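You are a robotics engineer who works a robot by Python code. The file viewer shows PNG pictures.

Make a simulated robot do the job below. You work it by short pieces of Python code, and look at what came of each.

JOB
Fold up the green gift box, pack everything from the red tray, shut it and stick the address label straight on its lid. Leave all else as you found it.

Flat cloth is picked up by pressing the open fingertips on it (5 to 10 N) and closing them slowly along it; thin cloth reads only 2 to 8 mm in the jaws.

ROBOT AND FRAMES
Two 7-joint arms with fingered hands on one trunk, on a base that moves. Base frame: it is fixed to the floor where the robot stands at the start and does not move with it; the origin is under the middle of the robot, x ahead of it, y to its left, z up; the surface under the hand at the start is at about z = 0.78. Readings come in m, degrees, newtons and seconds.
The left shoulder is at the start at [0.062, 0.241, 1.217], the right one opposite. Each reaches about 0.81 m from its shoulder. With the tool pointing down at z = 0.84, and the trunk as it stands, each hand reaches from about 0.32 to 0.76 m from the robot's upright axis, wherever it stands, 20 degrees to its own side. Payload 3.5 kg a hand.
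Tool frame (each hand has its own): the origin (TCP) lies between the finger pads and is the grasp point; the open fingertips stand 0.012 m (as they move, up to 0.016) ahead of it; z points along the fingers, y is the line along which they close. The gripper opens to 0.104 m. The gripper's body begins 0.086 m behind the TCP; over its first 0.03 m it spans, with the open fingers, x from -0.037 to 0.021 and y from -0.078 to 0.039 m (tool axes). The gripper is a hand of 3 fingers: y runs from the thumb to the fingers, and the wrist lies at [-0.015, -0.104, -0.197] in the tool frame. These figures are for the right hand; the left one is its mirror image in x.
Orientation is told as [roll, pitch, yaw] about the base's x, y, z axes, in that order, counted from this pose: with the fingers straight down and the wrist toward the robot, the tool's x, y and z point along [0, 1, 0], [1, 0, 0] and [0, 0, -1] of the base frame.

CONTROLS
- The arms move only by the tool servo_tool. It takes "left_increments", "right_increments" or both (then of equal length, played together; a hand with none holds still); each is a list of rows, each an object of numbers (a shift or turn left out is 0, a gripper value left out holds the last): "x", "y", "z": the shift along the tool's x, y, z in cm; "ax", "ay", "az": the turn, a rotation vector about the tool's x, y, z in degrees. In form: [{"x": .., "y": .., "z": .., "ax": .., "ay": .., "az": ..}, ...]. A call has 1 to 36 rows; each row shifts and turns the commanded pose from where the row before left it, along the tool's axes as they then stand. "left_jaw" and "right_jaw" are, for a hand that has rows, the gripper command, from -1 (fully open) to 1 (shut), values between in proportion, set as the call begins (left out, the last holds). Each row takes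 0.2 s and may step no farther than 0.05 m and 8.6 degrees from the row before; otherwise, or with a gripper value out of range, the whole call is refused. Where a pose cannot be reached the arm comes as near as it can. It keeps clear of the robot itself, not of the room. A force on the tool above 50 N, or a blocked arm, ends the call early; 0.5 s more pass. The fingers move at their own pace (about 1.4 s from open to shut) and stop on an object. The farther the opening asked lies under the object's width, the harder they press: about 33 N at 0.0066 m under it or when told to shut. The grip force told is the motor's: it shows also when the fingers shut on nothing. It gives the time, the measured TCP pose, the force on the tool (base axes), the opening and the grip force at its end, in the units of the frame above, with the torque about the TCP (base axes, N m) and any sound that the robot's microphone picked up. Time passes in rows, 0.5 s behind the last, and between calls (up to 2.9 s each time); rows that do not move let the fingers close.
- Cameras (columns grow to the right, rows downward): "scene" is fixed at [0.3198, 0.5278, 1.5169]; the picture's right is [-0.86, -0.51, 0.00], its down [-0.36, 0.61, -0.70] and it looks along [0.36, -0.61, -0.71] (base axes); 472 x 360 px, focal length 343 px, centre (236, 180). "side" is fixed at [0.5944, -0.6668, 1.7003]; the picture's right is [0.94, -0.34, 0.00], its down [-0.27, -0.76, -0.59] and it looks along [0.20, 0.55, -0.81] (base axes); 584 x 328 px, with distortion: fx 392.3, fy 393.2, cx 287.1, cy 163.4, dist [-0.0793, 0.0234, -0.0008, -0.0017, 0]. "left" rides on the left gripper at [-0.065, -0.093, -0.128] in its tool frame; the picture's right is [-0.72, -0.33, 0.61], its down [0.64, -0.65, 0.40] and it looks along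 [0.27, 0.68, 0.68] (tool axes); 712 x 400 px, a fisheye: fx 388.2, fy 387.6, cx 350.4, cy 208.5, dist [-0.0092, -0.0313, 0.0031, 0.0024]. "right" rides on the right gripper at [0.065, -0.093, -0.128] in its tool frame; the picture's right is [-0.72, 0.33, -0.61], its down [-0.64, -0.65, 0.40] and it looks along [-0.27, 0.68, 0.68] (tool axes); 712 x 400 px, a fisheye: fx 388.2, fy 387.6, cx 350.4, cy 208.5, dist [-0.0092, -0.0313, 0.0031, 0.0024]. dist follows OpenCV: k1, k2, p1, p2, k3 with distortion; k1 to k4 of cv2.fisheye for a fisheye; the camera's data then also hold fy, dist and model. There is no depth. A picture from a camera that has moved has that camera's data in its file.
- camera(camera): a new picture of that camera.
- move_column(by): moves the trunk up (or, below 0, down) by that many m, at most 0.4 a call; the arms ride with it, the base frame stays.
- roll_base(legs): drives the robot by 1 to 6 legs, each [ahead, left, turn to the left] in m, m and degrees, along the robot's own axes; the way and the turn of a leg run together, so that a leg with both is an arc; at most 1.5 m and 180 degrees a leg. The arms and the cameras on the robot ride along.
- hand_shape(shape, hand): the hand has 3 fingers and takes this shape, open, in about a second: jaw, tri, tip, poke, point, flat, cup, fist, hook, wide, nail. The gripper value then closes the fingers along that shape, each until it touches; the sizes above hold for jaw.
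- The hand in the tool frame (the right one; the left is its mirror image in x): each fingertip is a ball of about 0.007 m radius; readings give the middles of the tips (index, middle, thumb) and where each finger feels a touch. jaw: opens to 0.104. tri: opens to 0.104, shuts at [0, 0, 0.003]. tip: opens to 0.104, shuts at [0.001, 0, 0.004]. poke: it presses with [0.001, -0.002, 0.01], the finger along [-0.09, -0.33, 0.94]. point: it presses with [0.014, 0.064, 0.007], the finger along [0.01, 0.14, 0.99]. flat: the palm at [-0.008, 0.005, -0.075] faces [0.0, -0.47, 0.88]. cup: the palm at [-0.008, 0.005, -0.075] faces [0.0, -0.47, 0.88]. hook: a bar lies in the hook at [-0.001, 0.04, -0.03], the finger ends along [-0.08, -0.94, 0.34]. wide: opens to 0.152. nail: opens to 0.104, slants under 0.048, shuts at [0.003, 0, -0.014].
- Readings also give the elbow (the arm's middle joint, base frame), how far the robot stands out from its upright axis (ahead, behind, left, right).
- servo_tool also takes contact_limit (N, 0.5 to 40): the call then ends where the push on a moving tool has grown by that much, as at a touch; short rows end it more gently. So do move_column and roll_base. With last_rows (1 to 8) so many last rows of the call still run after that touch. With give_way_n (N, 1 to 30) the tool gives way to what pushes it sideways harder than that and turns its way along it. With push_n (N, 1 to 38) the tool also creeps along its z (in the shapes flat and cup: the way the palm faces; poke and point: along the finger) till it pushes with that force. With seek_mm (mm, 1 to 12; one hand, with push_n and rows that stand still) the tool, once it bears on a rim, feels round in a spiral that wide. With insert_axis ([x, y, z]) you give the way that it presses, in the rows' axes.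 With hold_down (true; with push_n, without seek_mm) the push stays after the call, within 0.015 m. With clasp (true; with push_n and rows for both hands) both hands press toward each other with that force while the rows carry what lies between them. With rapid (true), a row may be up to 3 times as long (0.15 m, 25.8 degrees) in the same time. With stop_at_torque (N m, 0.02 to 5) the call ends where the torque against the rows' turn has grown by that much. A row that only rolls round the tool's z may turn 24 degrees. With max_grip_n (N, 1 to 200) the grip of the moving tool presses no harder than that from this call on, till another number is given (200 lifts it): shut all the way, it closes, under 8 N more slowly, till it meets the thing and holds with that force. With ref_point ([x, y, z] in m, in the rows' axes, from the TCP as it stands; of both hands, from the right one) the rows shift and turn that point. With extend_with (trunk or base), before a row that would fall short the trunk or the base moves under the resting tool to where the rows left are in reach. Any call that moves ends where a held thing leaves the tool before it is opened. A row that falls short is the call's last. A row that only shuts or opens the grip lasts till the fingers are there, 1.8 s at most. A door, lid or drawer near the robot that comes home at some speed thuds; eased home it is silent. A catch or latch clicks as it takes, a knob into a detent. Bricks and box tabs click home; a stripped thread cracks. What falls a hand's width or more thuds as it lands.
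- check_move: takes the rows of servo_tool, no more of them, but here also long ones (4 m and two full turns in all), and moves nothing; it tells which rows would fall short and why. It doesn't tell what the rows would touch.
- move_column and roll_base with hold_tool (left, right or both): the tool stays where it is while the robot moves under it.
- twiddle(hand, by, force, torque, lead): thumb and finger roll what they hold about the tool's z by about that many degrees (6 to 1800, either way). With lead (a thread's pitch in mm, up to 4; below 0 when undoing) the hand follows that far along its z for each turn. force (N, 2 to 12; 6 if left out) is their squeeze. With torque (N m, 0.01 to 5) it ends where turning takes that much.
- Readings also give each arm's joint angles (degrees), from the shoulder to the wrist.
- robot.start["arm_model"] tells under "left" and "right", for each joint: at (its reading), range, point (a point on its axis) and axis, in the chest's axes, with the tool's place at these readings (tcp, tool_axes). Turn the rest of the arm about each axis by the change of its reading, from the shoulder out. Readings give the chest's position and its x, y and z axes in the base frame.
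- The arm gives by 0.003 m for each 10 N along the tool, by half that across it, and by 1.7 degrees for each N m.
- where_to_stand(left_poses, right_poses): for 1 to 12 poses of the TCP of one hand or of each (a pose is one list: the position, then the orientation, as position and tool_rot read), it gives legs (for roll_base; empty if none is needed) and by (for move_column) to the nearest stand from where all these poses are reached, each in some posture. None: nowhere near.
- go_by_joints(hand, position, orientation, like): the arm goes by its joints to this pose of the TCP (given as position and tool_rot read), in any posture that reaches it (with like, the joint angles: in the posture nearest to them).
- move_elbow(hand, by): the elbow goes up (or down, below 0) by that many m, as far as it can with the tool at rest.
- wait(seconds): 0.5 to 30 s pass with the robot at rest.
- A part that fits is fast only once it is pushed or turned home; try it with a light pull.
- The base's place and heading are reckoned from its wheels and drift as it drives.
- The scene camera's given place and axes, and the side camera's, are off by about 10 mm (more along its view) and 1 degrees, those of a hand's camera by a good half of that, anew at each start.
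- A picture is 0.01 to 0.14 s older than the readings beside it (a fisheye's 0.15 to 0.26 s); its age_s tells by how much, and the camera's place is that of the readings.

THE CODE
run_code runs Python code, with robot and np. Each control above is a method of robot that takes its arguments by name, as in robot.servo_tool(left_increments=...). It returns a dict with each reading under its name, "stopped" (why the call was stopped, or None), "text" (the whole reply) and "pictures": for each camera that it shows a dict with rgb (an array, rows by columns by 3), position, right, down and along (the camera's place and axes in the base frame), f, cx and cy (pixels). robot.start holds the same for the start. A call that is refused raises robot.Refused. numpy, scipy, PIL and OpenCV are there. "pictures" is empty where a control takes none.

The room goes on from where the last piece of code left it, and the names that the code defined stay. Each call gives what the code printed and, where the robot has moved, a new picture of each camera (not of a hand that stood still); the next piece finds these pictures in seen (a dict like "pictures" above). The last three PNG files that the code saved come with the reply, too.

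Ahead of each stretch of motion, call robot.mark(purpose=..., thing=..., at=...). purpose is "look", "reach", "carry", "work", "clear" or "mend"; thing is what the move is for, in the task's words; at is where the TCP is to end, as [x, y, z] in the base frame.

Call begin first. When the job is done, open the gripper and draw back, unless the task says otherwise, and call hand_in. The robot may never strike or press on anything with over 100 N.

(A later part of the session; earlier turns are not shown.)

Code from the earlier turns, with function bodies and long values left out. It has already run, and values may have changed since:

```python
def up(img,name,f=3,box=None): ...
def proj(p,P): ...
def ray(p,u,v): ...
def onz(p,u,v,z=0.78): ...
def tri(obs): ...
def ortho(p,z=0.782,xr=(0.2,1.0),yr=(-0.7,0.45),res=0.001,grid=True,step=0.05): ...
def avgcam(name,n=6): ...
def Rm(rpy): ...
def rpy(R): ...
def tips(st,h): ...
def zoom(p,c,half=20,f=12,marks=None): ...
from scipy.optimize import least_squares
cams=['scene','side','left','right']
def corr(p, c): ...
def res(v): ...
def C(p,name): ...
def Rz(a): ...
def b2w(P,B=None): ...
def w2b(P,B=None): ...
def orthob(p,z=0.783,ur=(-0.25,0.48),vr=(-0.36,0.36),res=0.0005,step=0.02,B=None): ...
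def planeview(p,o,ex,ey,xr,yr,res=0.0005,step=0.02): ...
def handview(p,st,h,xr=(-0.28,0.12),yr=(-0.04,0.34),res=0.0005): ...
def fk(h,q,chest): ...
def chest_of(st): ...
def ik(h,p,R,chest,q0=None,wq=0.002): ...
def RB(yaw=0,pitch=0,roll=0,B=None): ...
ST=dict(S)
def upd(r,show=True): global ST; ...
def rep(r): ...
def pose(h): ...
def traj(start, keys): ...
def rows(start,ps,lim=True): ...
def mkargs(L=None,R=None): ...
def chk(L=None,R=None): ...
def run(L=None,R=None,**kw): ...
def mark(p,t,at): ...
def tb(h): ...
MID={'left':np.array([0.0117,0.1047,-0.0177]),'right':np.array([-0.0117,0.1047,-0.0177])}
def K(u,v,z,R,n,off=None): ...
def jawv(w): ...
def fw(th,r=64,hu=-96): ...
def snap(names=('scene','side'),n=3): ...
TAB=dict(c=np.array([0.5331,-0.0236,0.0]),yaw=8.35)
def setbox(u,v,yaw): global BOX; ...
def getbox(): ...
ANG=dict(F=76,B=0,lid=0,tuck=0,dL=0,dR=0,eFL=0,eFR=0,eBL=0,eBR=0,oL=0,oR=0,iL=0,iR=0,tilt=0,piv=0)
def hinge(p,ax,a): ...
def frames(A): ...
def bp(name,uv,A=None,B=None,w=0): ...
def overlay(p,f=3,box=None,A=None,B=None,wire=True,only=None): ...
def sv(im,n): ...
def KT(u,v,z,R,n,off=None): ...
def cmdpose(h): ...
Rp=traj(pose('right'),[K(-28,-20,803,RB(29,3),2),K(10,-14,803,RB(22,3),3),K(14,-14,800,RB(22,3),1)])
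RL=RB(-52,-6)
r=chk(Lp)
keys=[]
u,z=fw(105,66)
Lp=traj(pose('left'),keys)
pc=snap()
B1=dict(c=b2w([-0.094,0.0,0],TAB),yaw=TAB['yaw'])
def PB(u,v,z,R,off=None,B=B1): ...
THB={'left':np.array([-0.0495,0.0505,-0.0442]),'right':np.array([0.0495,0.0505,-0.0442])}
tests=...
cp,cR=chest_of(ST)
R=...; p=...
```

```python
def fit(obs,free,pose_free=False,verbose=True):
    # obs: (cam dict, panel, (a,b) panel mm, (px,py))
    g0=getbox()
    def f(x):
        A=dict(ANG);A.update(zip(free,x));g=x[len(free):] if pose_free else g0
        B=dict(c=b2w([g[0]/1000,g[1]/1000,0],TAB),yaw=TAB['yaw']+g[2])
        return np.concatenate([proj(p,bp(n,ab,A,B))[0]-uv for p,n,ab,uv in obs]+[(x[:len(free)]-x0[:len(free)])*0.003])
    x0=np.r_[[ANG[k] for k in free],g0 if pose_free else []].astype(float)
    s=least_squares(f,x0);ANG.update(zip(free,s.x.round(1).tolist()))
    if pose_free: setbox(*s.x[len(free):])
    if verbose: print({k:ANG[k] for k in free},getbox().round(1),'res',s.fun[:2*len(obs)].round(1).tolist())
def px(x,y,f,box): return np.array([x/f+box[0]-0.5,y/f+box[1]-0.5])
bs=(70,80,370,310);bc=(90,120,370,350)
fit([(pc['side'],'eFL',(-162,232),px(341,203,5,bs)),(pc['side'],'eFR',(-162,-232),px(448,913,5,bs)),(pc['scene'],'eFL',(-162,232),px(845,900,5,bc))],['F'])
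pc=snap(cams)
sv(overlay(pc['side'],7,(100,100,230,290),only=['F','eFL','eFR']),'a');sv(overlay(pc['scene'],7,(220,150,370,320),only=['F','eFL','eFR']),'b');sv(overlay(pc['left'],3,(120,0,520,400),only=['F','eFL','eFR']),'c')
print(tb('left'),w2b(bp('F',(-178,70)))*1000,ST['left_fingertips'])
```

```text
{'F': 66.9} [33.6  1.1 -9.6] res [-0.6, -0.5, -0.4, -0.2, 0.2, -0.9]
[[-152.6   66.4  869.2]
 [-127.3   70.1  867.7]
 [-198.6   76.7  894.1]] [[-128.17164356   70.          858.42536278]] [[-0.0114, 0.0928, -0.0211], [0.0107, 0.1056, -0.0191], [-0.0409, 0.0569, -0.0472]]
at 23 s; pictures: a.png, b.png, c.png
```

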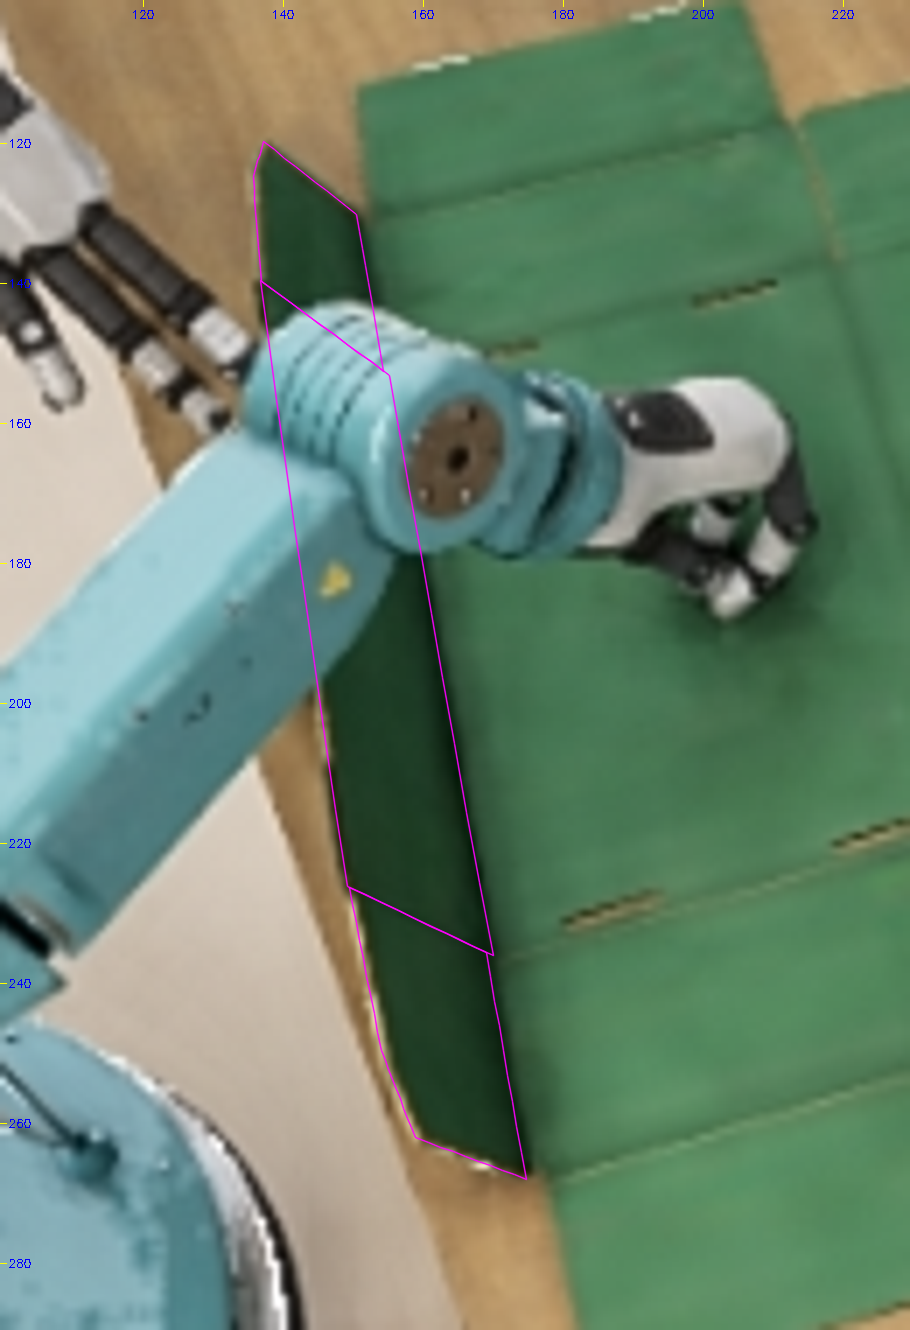

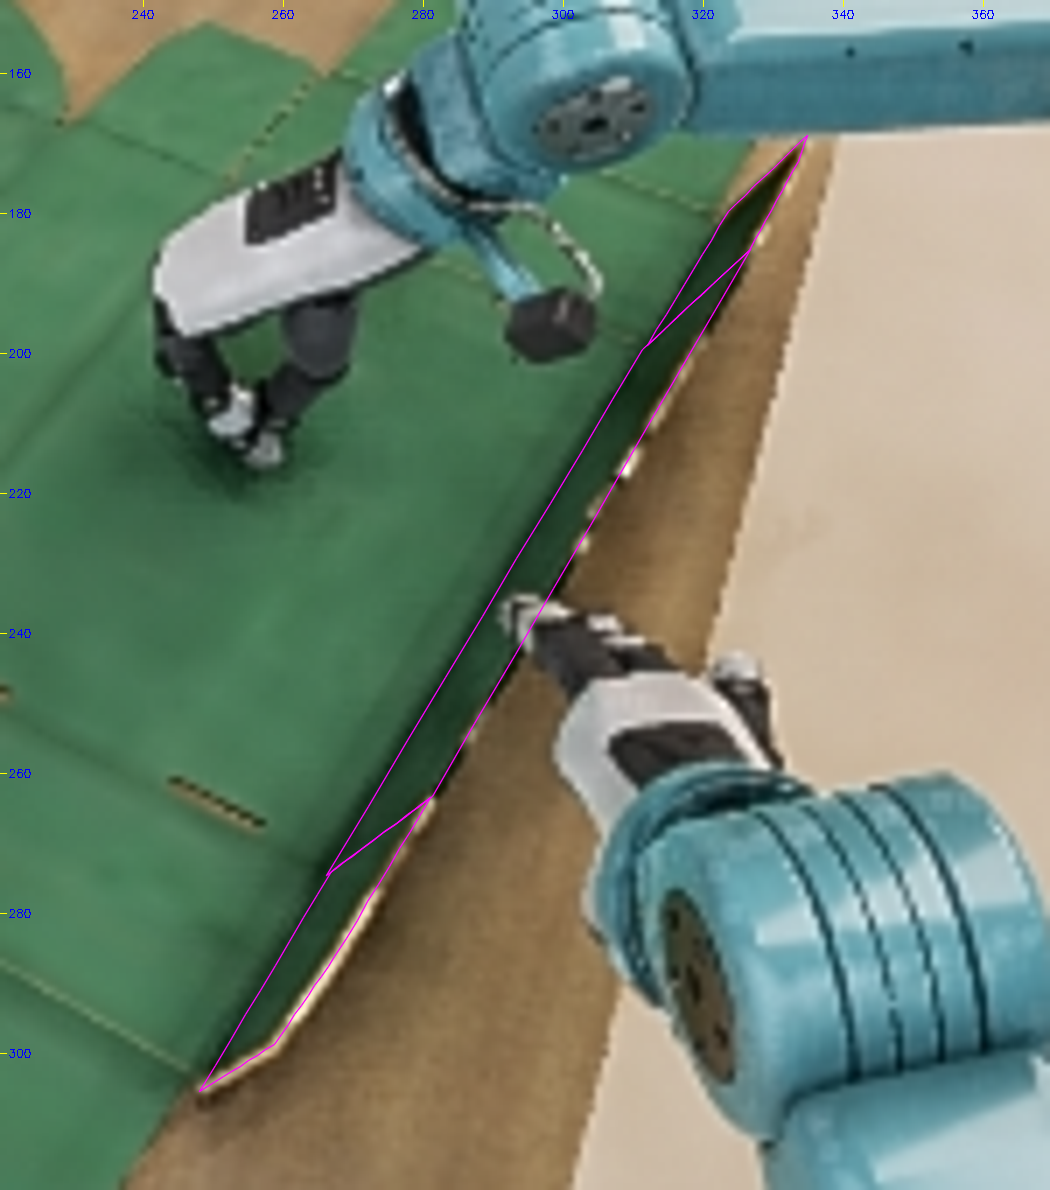

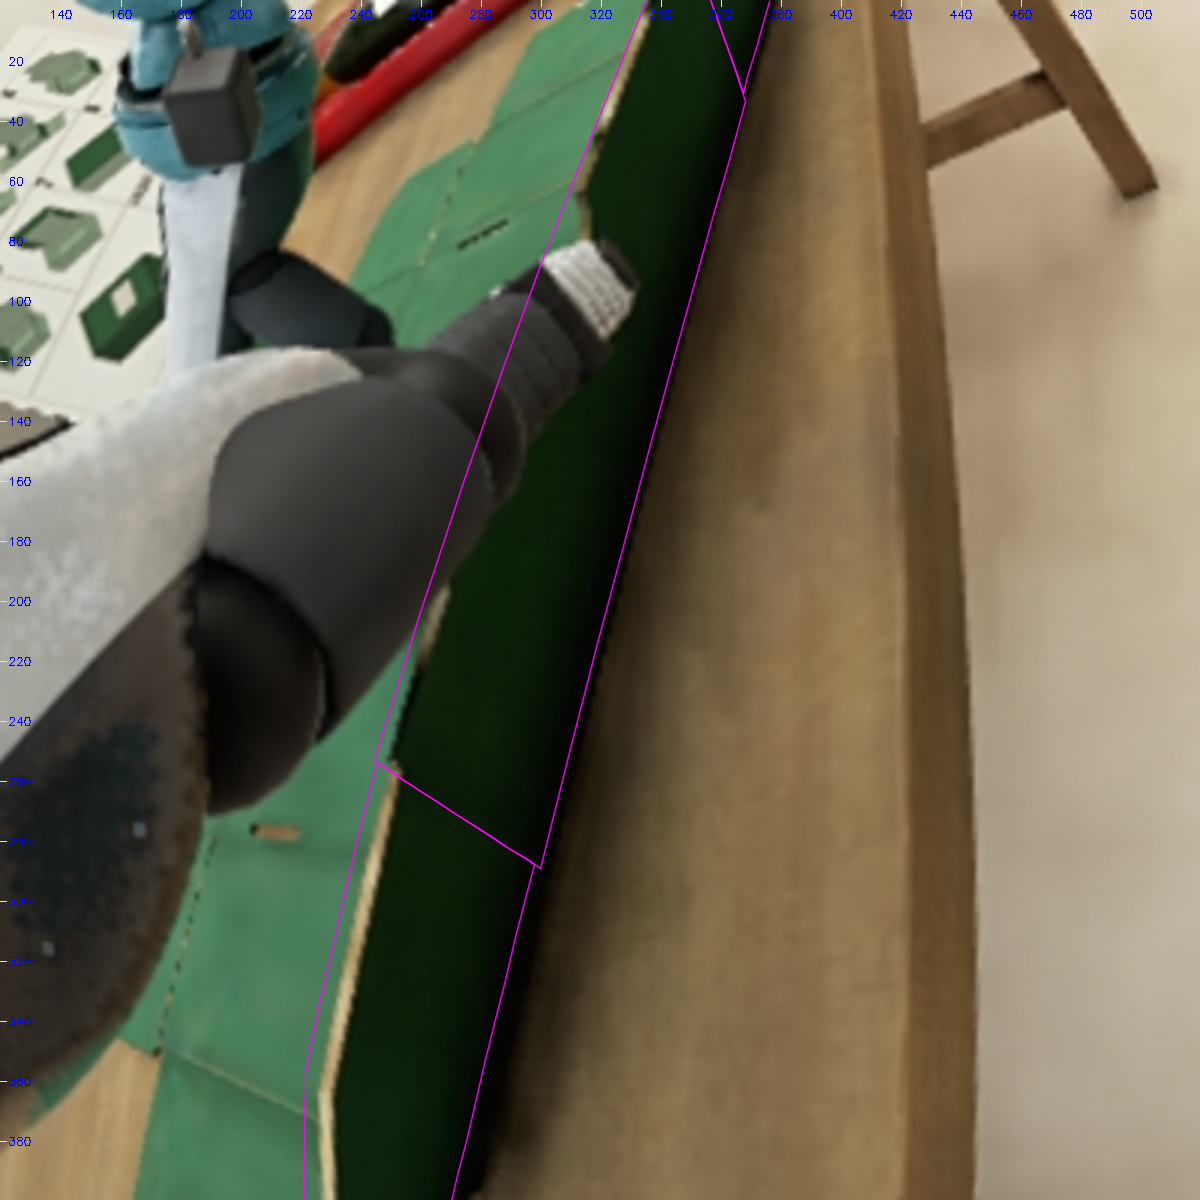

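```python
ANG['F']=66
Rp=traj(pose('right'),[K(8,-6,818,RB(20,4),3),K(-40,35,822,RB(10,8),4),K(-68,60,815,RB(4,12),4)])
RLe=RB(-72,-15,B=TAB)
Lp=traj(pose('left'),[K(-130,100,900,RB(-54,-3),3,MID['left']),KT(0,250,895,RB(-67,-8,B=TAB),6,MID['left']),KT(108,268,835,RLe,5,MID['left'])])
r=chk(Lp,Rp)
if 'fall short' not in r['text']:
    mark('reach','green gift box: foot of the front wall, side of the lid',Rp[-1][0])
    run(Lp,Rp);print(tb('left'),tb('right'))
    pc=snap();sv(overlay(pc['side'],5,(70,60,370,310)),'a')
```

```text
check: every row is in reach
left fingertips at the last pose, as now bent (base frame): [[0.577, 0.257, 0.834], [0.602, 0.255, 0.835], [0.531, 0.281, 0.85]]
right fingertips at the last pose, as now bent (base frame): [[0.494, 0.047, 0.803], [0.498, 0.029, 0.803], [0.501, 0.039, 0.804]]
t 26.8 stopped None
  left box [-24.5 355.8 789.6] rot [ -0.1 -14.8 -62.6] F [-0.7  0.1  0. ] T [-0.02, -0.02, 0.01] w 0.0 0.1 q [44, 34, -21, 43, 94, -72, -91]
  right box [-68.2  55.9 803.3] rot [-0.3 12.5  3.8] F [-0.3  0.7 -0.5] T [0.03, 0.0, -0.02] w 0.0002 33.0 q [48, -4, -57, 72, 12, -84, 52]
   left joints allow a turn about the tool's z of : [10.0, -200.0]
   right joints allow a turn about the tool's z of : [50.0, -90.0]
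[[  4.4 275.1 832.1]
 [ 29.9 274.5 835. ]
 [-40.9 298.9 849.8]] [[-71.8  61.7 801.4]
 [-66.1  45.6 799.9]
 [-61.4  55.  804.1]]
at 27 s; pictures: scene, right, left, side, a.png
```

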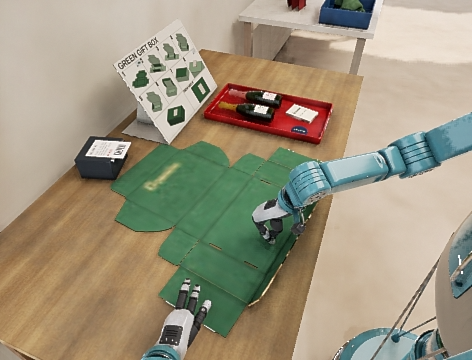

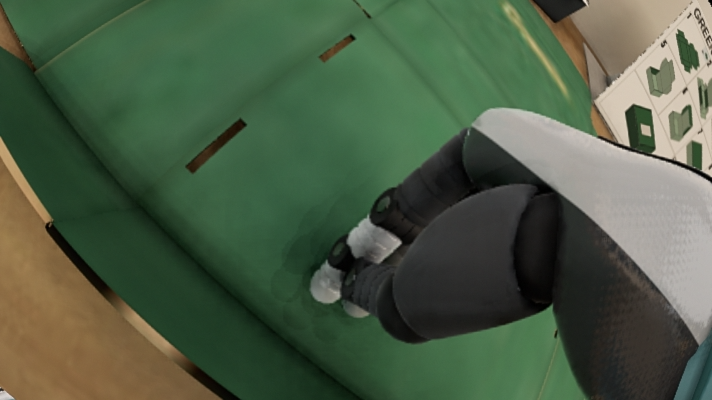

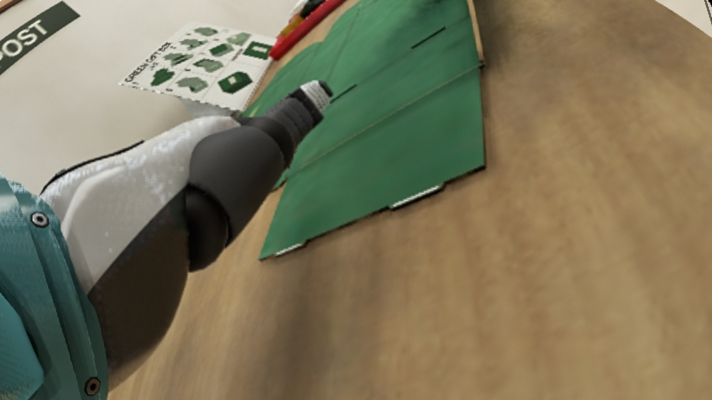

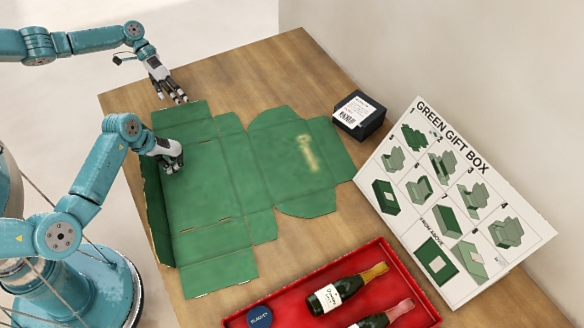

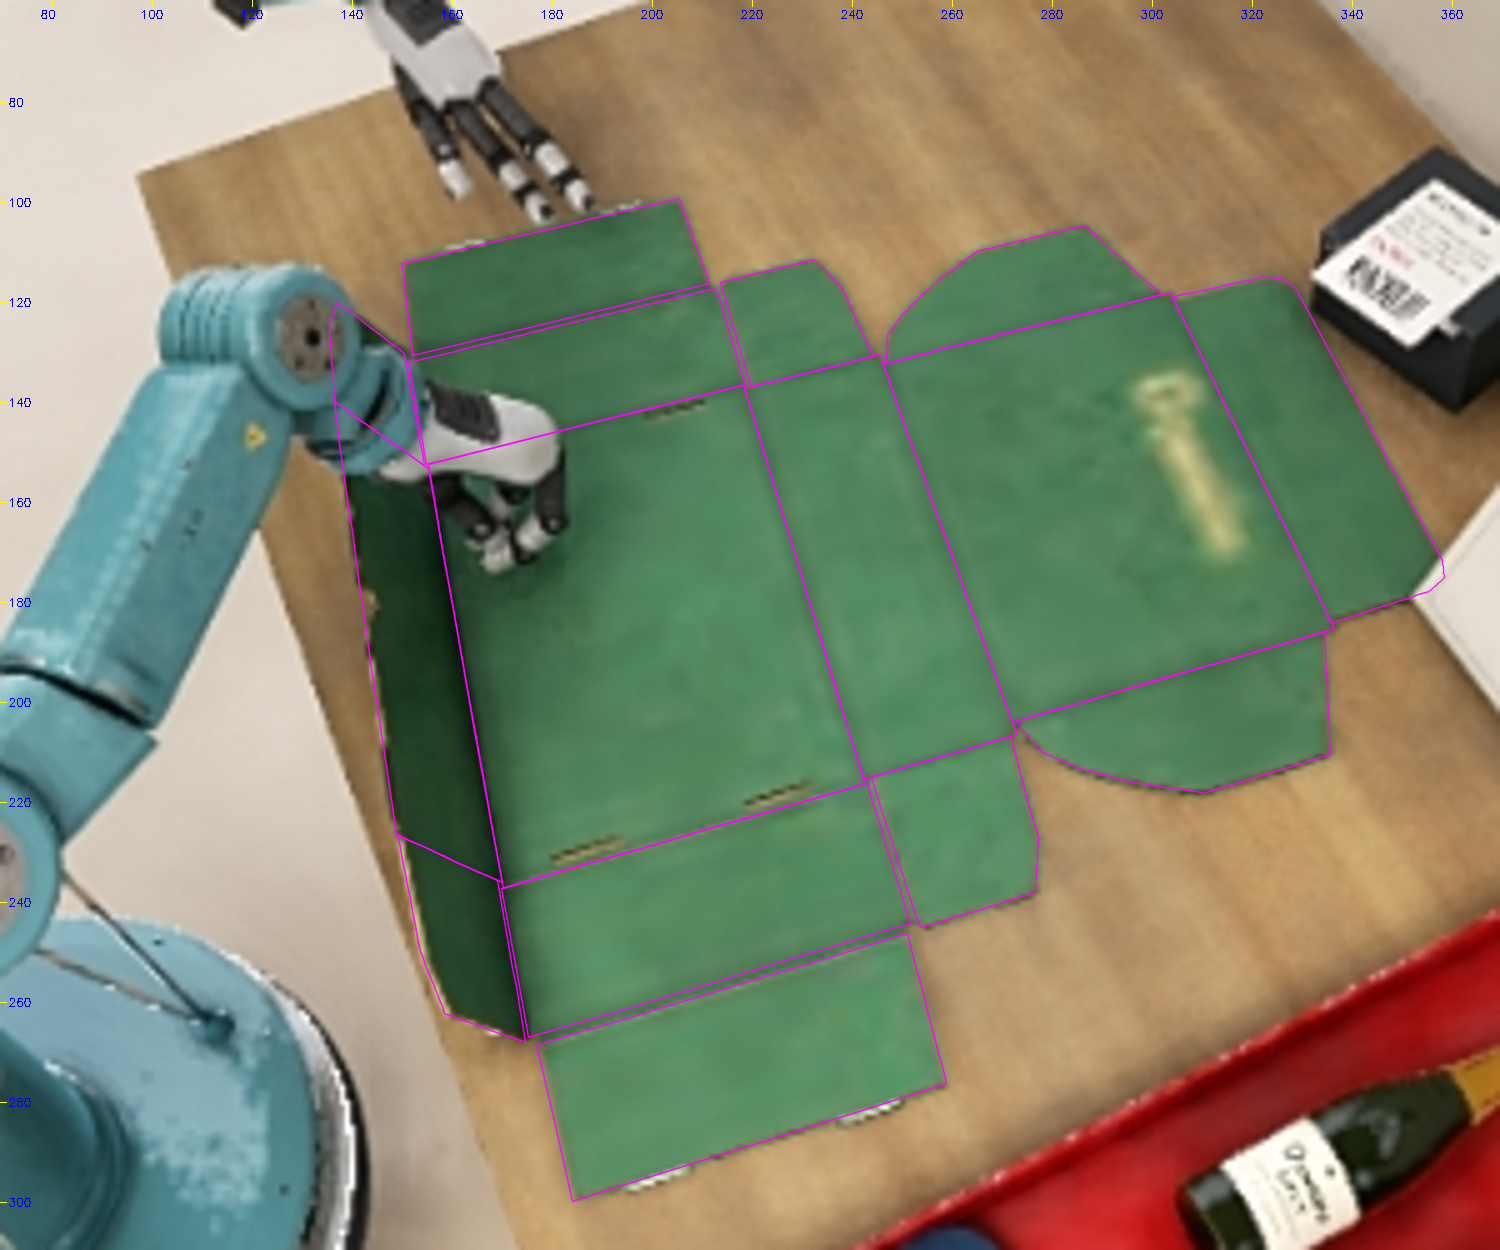

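```python
Rp=traj(pose('right'),[K(-86,57,798.5,RB(4,12),3),KT(-120,67,798.5,RB(0,11,B=TAB),5),KT(-183,64,798.5,RB(4,10,B=TAB),5)])
r=chk(None,Rp)
if 'fall short' not in r['text']:
    mark('work','green gift box: pull the blank over the table edge',Rp[-1][0])
    run(None,Rp);setbox(-94,8,0);print(tb('left'),tb('right'))
    pc=snap();sv(overlay(pc['side'],5,(40,80,340,328)),'a');sv(overlay(pc['scene'],5,(130,130,410,360)),'b')
```

```text
check: every row is in reach
right fingertips at the last pose, as now bent (base frame): [[0.337, 0.019, 0.798], [0.345, 0.004, 0.796], [0.347, 0.014, 0.8]]
t 30.9 stopped None
  left box [-24.3 355.6 789.5] rot [ -0.2 -14.8 -62.4] F [-0.4 -0.2  0.2] T [0.02, -0.03, -0.02] w 0.0 0.0 q [44, 34, -21, 43, 94, -72, -91]
  right box [-224.2   26.6  800.6] rot [-0.1 10.2 13.6] F [ 1.2 -0.3  0.2] T [0.03, 0.02, 0.04] w 0.0002 5.5 q [34, 12, -70, 112, 7, -95, 61]
   right joints allow a turn about the tool's z of : [30.0, -230.0]
[[178.3 263.4 832.1]
 [203.3 258.7 834.9]
 [137.5 294.3 849.8]] [[-90.3  62.7 797.7]
 [-87.6  45.9 796.7]
 [-83.8  56.2 801. ]]
at 31 s; pictures: scene, right, side, a.png, b.png
```

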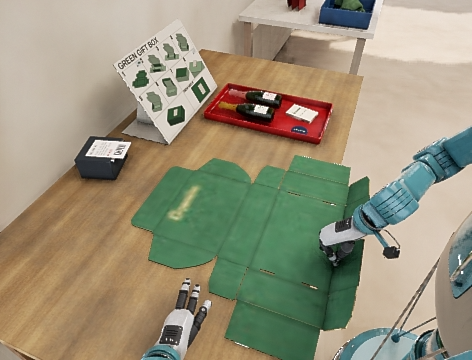

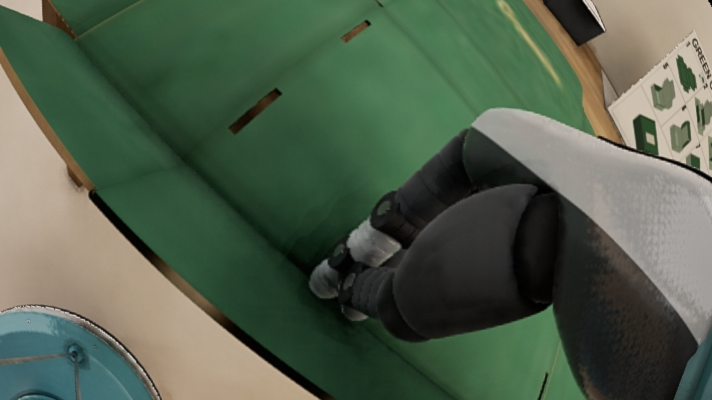

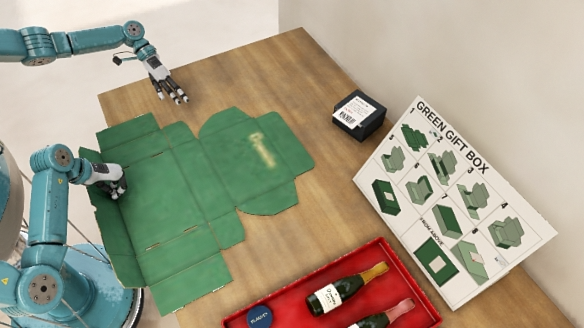

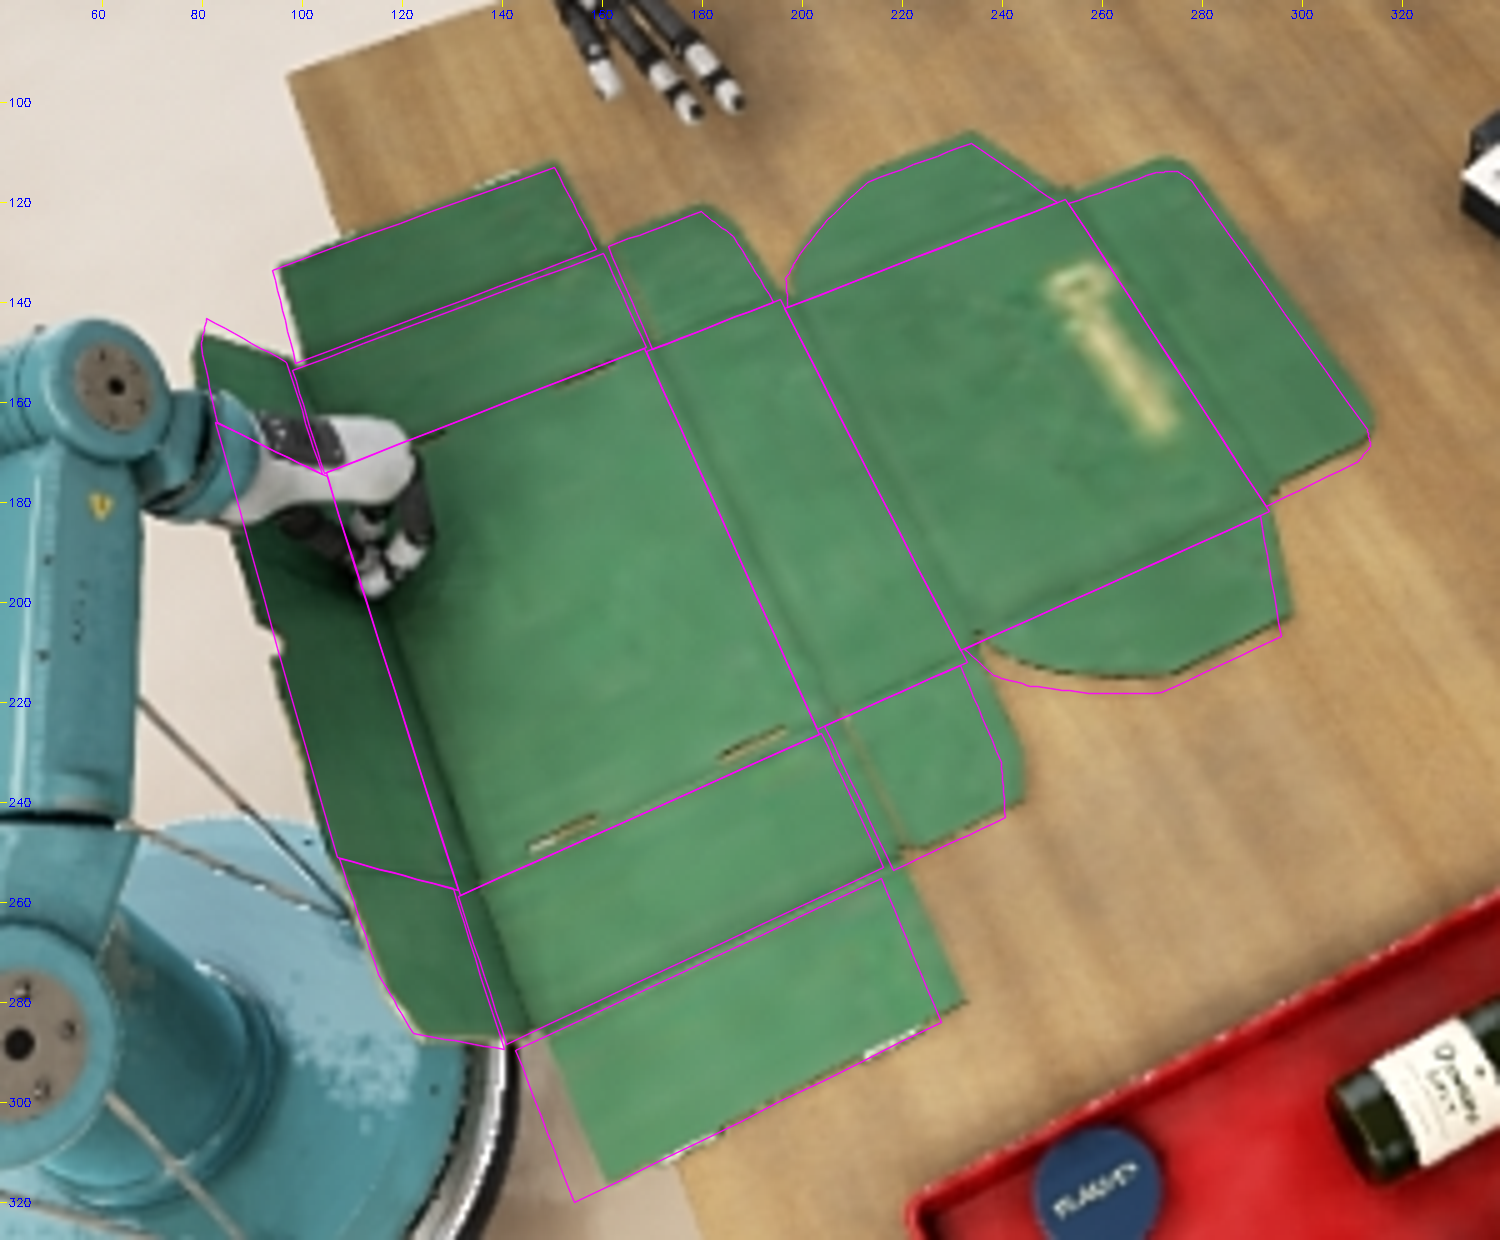

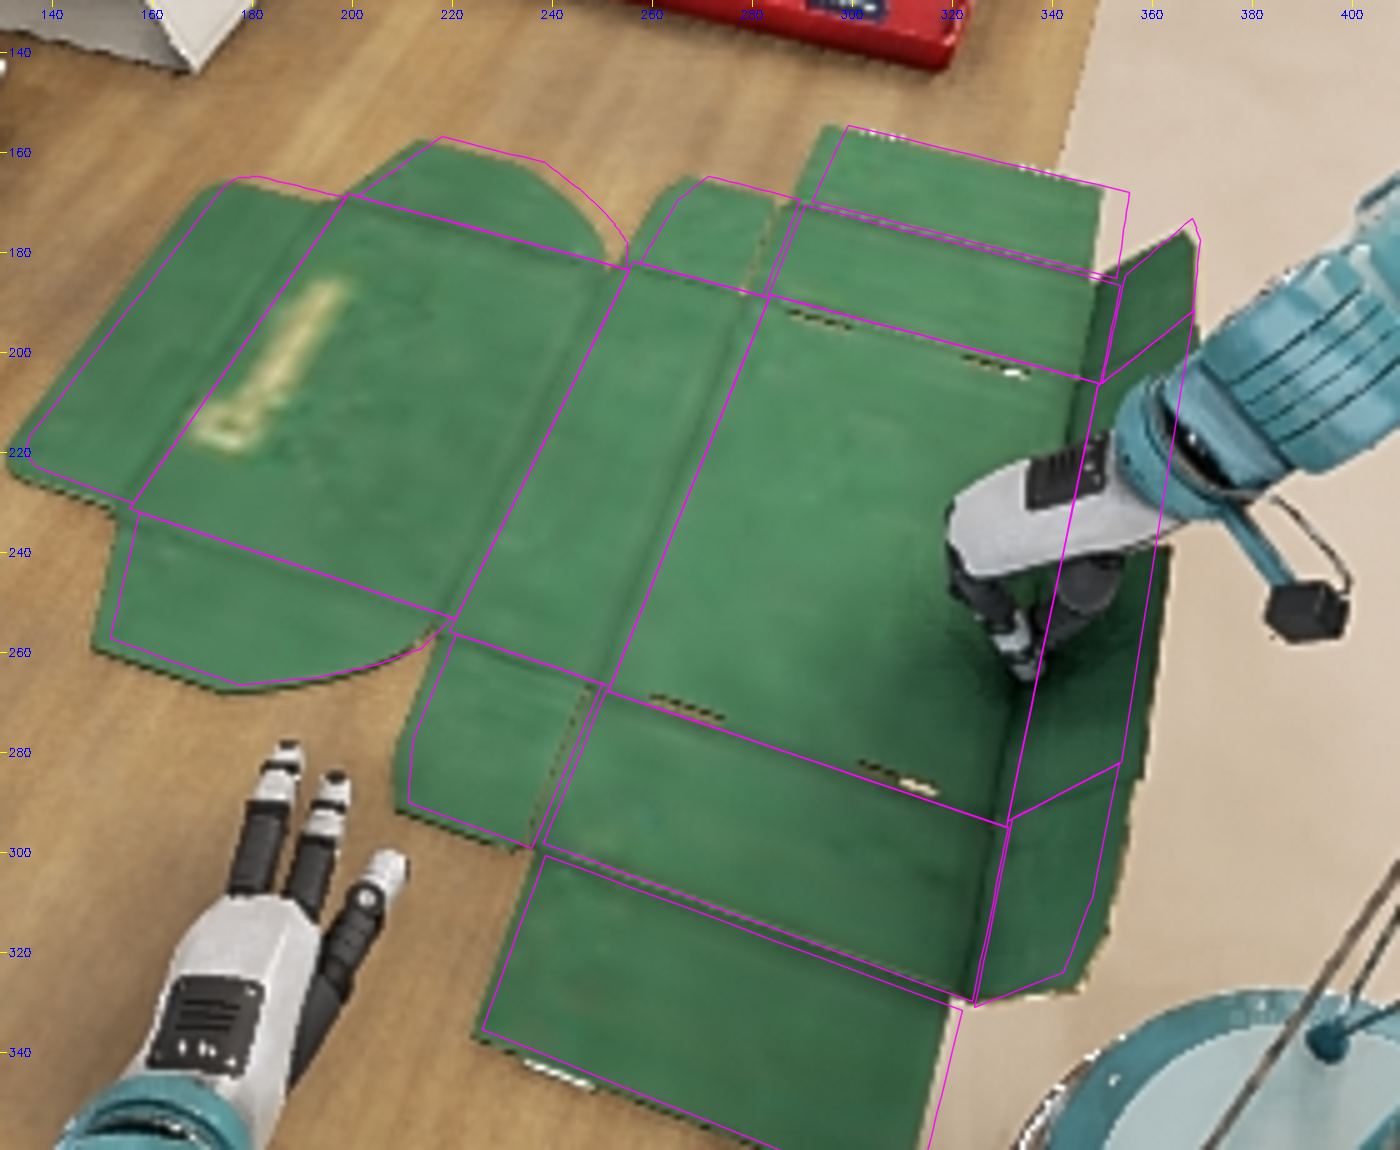

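```python
bs=(40,80,340,328);bc=(130,130,410,360)
fit([(pc['side'],'iR',(91,-314),px(966,1002,5,bs)),(pc['side'],'iR',(-91,-314),px(608,1184,5,bs)),(pc['side'],'iL',(91,314),px(555,161,5,bs)),(pc['side'],'dL',(336,206),px(972,130,5,bs)),(pc['side'],'dR',(336,-206),px(1294,614,5,bs)),
(pc['scene'],'iL',(91,314),px(472,1038,5,bc)),(pc['scene'],'dL',(336,206),px(92,648,5,bc)),(pc['scene'],'iR',(91,-314),px(824,125,5,bc)),
(pc['side'],'eFL',(-162,232),px(200,333,5,bs)),(pc['side'],'eFR',(-162,-232),px(414,1038,5,bs)),(pc['scene'],'eFL',(-162,232),px(1078,990,5,bc))],['F'],True)
print(tb('right'),tb('left'),w2b(pose('right')[0]))
print('table edge in box frame',[w2b(b2w([-0.139,v,0],TAB)).round(4) for v in(-0.3,0,0.3)])
```

```text
{'F': 52.4} [-84.9  10.8   1. ] res [-0.2, -0.5, -0.8, 0.2, 0.5, -0.1, 0.2, 0.2, -0.1, -0.1, -0.3, -0.3, -0.1, 0.2, 0.0, -0.3, -0.6, -0.2, 0.9, 0.1, 0.5, -0.2]
[[-98.3  61.7 797.7]
 [-95.9  44.9 796.7]
 [-91.9  55.1 801. ]] [[173.9 257.5 832.1]
 [198.8 252.3 834.9]
 [133.7 289.2 849.8]] [-0.09712299  0.05574678  0.8006    ]
table edge in box frame [array([-0.0597, -0.3098,  0.    ]), array([-0.0543, -0.0098,  0.    ]), array([-0.0488,  0.2901,  0.    ])]
at 31 s; pictures: none, as the robot has not moved
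```

```python
RLe=RB(-72,-15)
Rp=traj(pose('right'),[K(-90,56,796,RB(3,9),3),K(-88,56,781,RB(3,4),5)]);Rp+=[Rp[-1]]*2
Lp=traj(pose('left'),[K(206,248,793.5,RLe,8,MID['left'])])
r=chk(Lp,Rp)
if 'fall short' not in r['text']:
    mark('work','green gift box: tip the blank so its back rises',Rp[-1][0])
    run(Lp,Rp);print(tb('left'),tb('right'))
    ANG.update(tilt=15,piv=-54,B=-15,lid=-6,F=60)
    pc=snap(cams);sv(overlay(pc['side'],5,(40,80,340,328)),'a');sv(overlay(pc['scene'],5,(130,130,410,360)),'b');sv(overlay(pc['left'],3,(100,0,612,300)),'c')
```

```text
check: every row is in reach
left fingertips at the last pose, as now bent (base frame): [[0.584, 0.253, 0.793], [0.609, 0.251, 0.795], [0.538, 0.276, 0.81]]
right fingertips at the last pose, as now bent (base frame): [[0.349, 0.022, 0.777], [0.353, 0.005, 0.776], [0.355, 0.016, 0.78]]
t 35.6 stopped None
  left box [164.1 334.8 748.5] rot [  0.1 -14.8 -72. ] F [ 0.1 -0.5  0.1] T [-0.03, 0.02, -0.02] w 0.0 0.1 q [52, 28, -21, 20, 93, -71, -105]
  right box [-87.9  56.1 783.7] rot [-0.2  3.5  3.1] F [-1.2 -1.1  6.9] T [0.01, -0.03, -0.03] w 0.0002 22.3 q [32, 14, -74, 110, -2, -88, 63]
   left_mean force : [0.06, 0.09, 0.06]
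   right_mean force : [-1.07, -0.8, 6.23]
   left joints allow a turn about the tool's z of : [0.0, -190.0]
   right joints allow a turn about the tool's z of : [50.0, -230.0]
[[179.3 250.4 791. ]
 [204.3 245.6 794. ]
 [138.4 281.2 808.6]] [[-88.8  62.  780.7]
 [-85.8  44.3 780.4]
 [-82.2  54.7 783.4]]
at 36 s; pictures: scene, right, left, side, a.png, b.png, c.png
```

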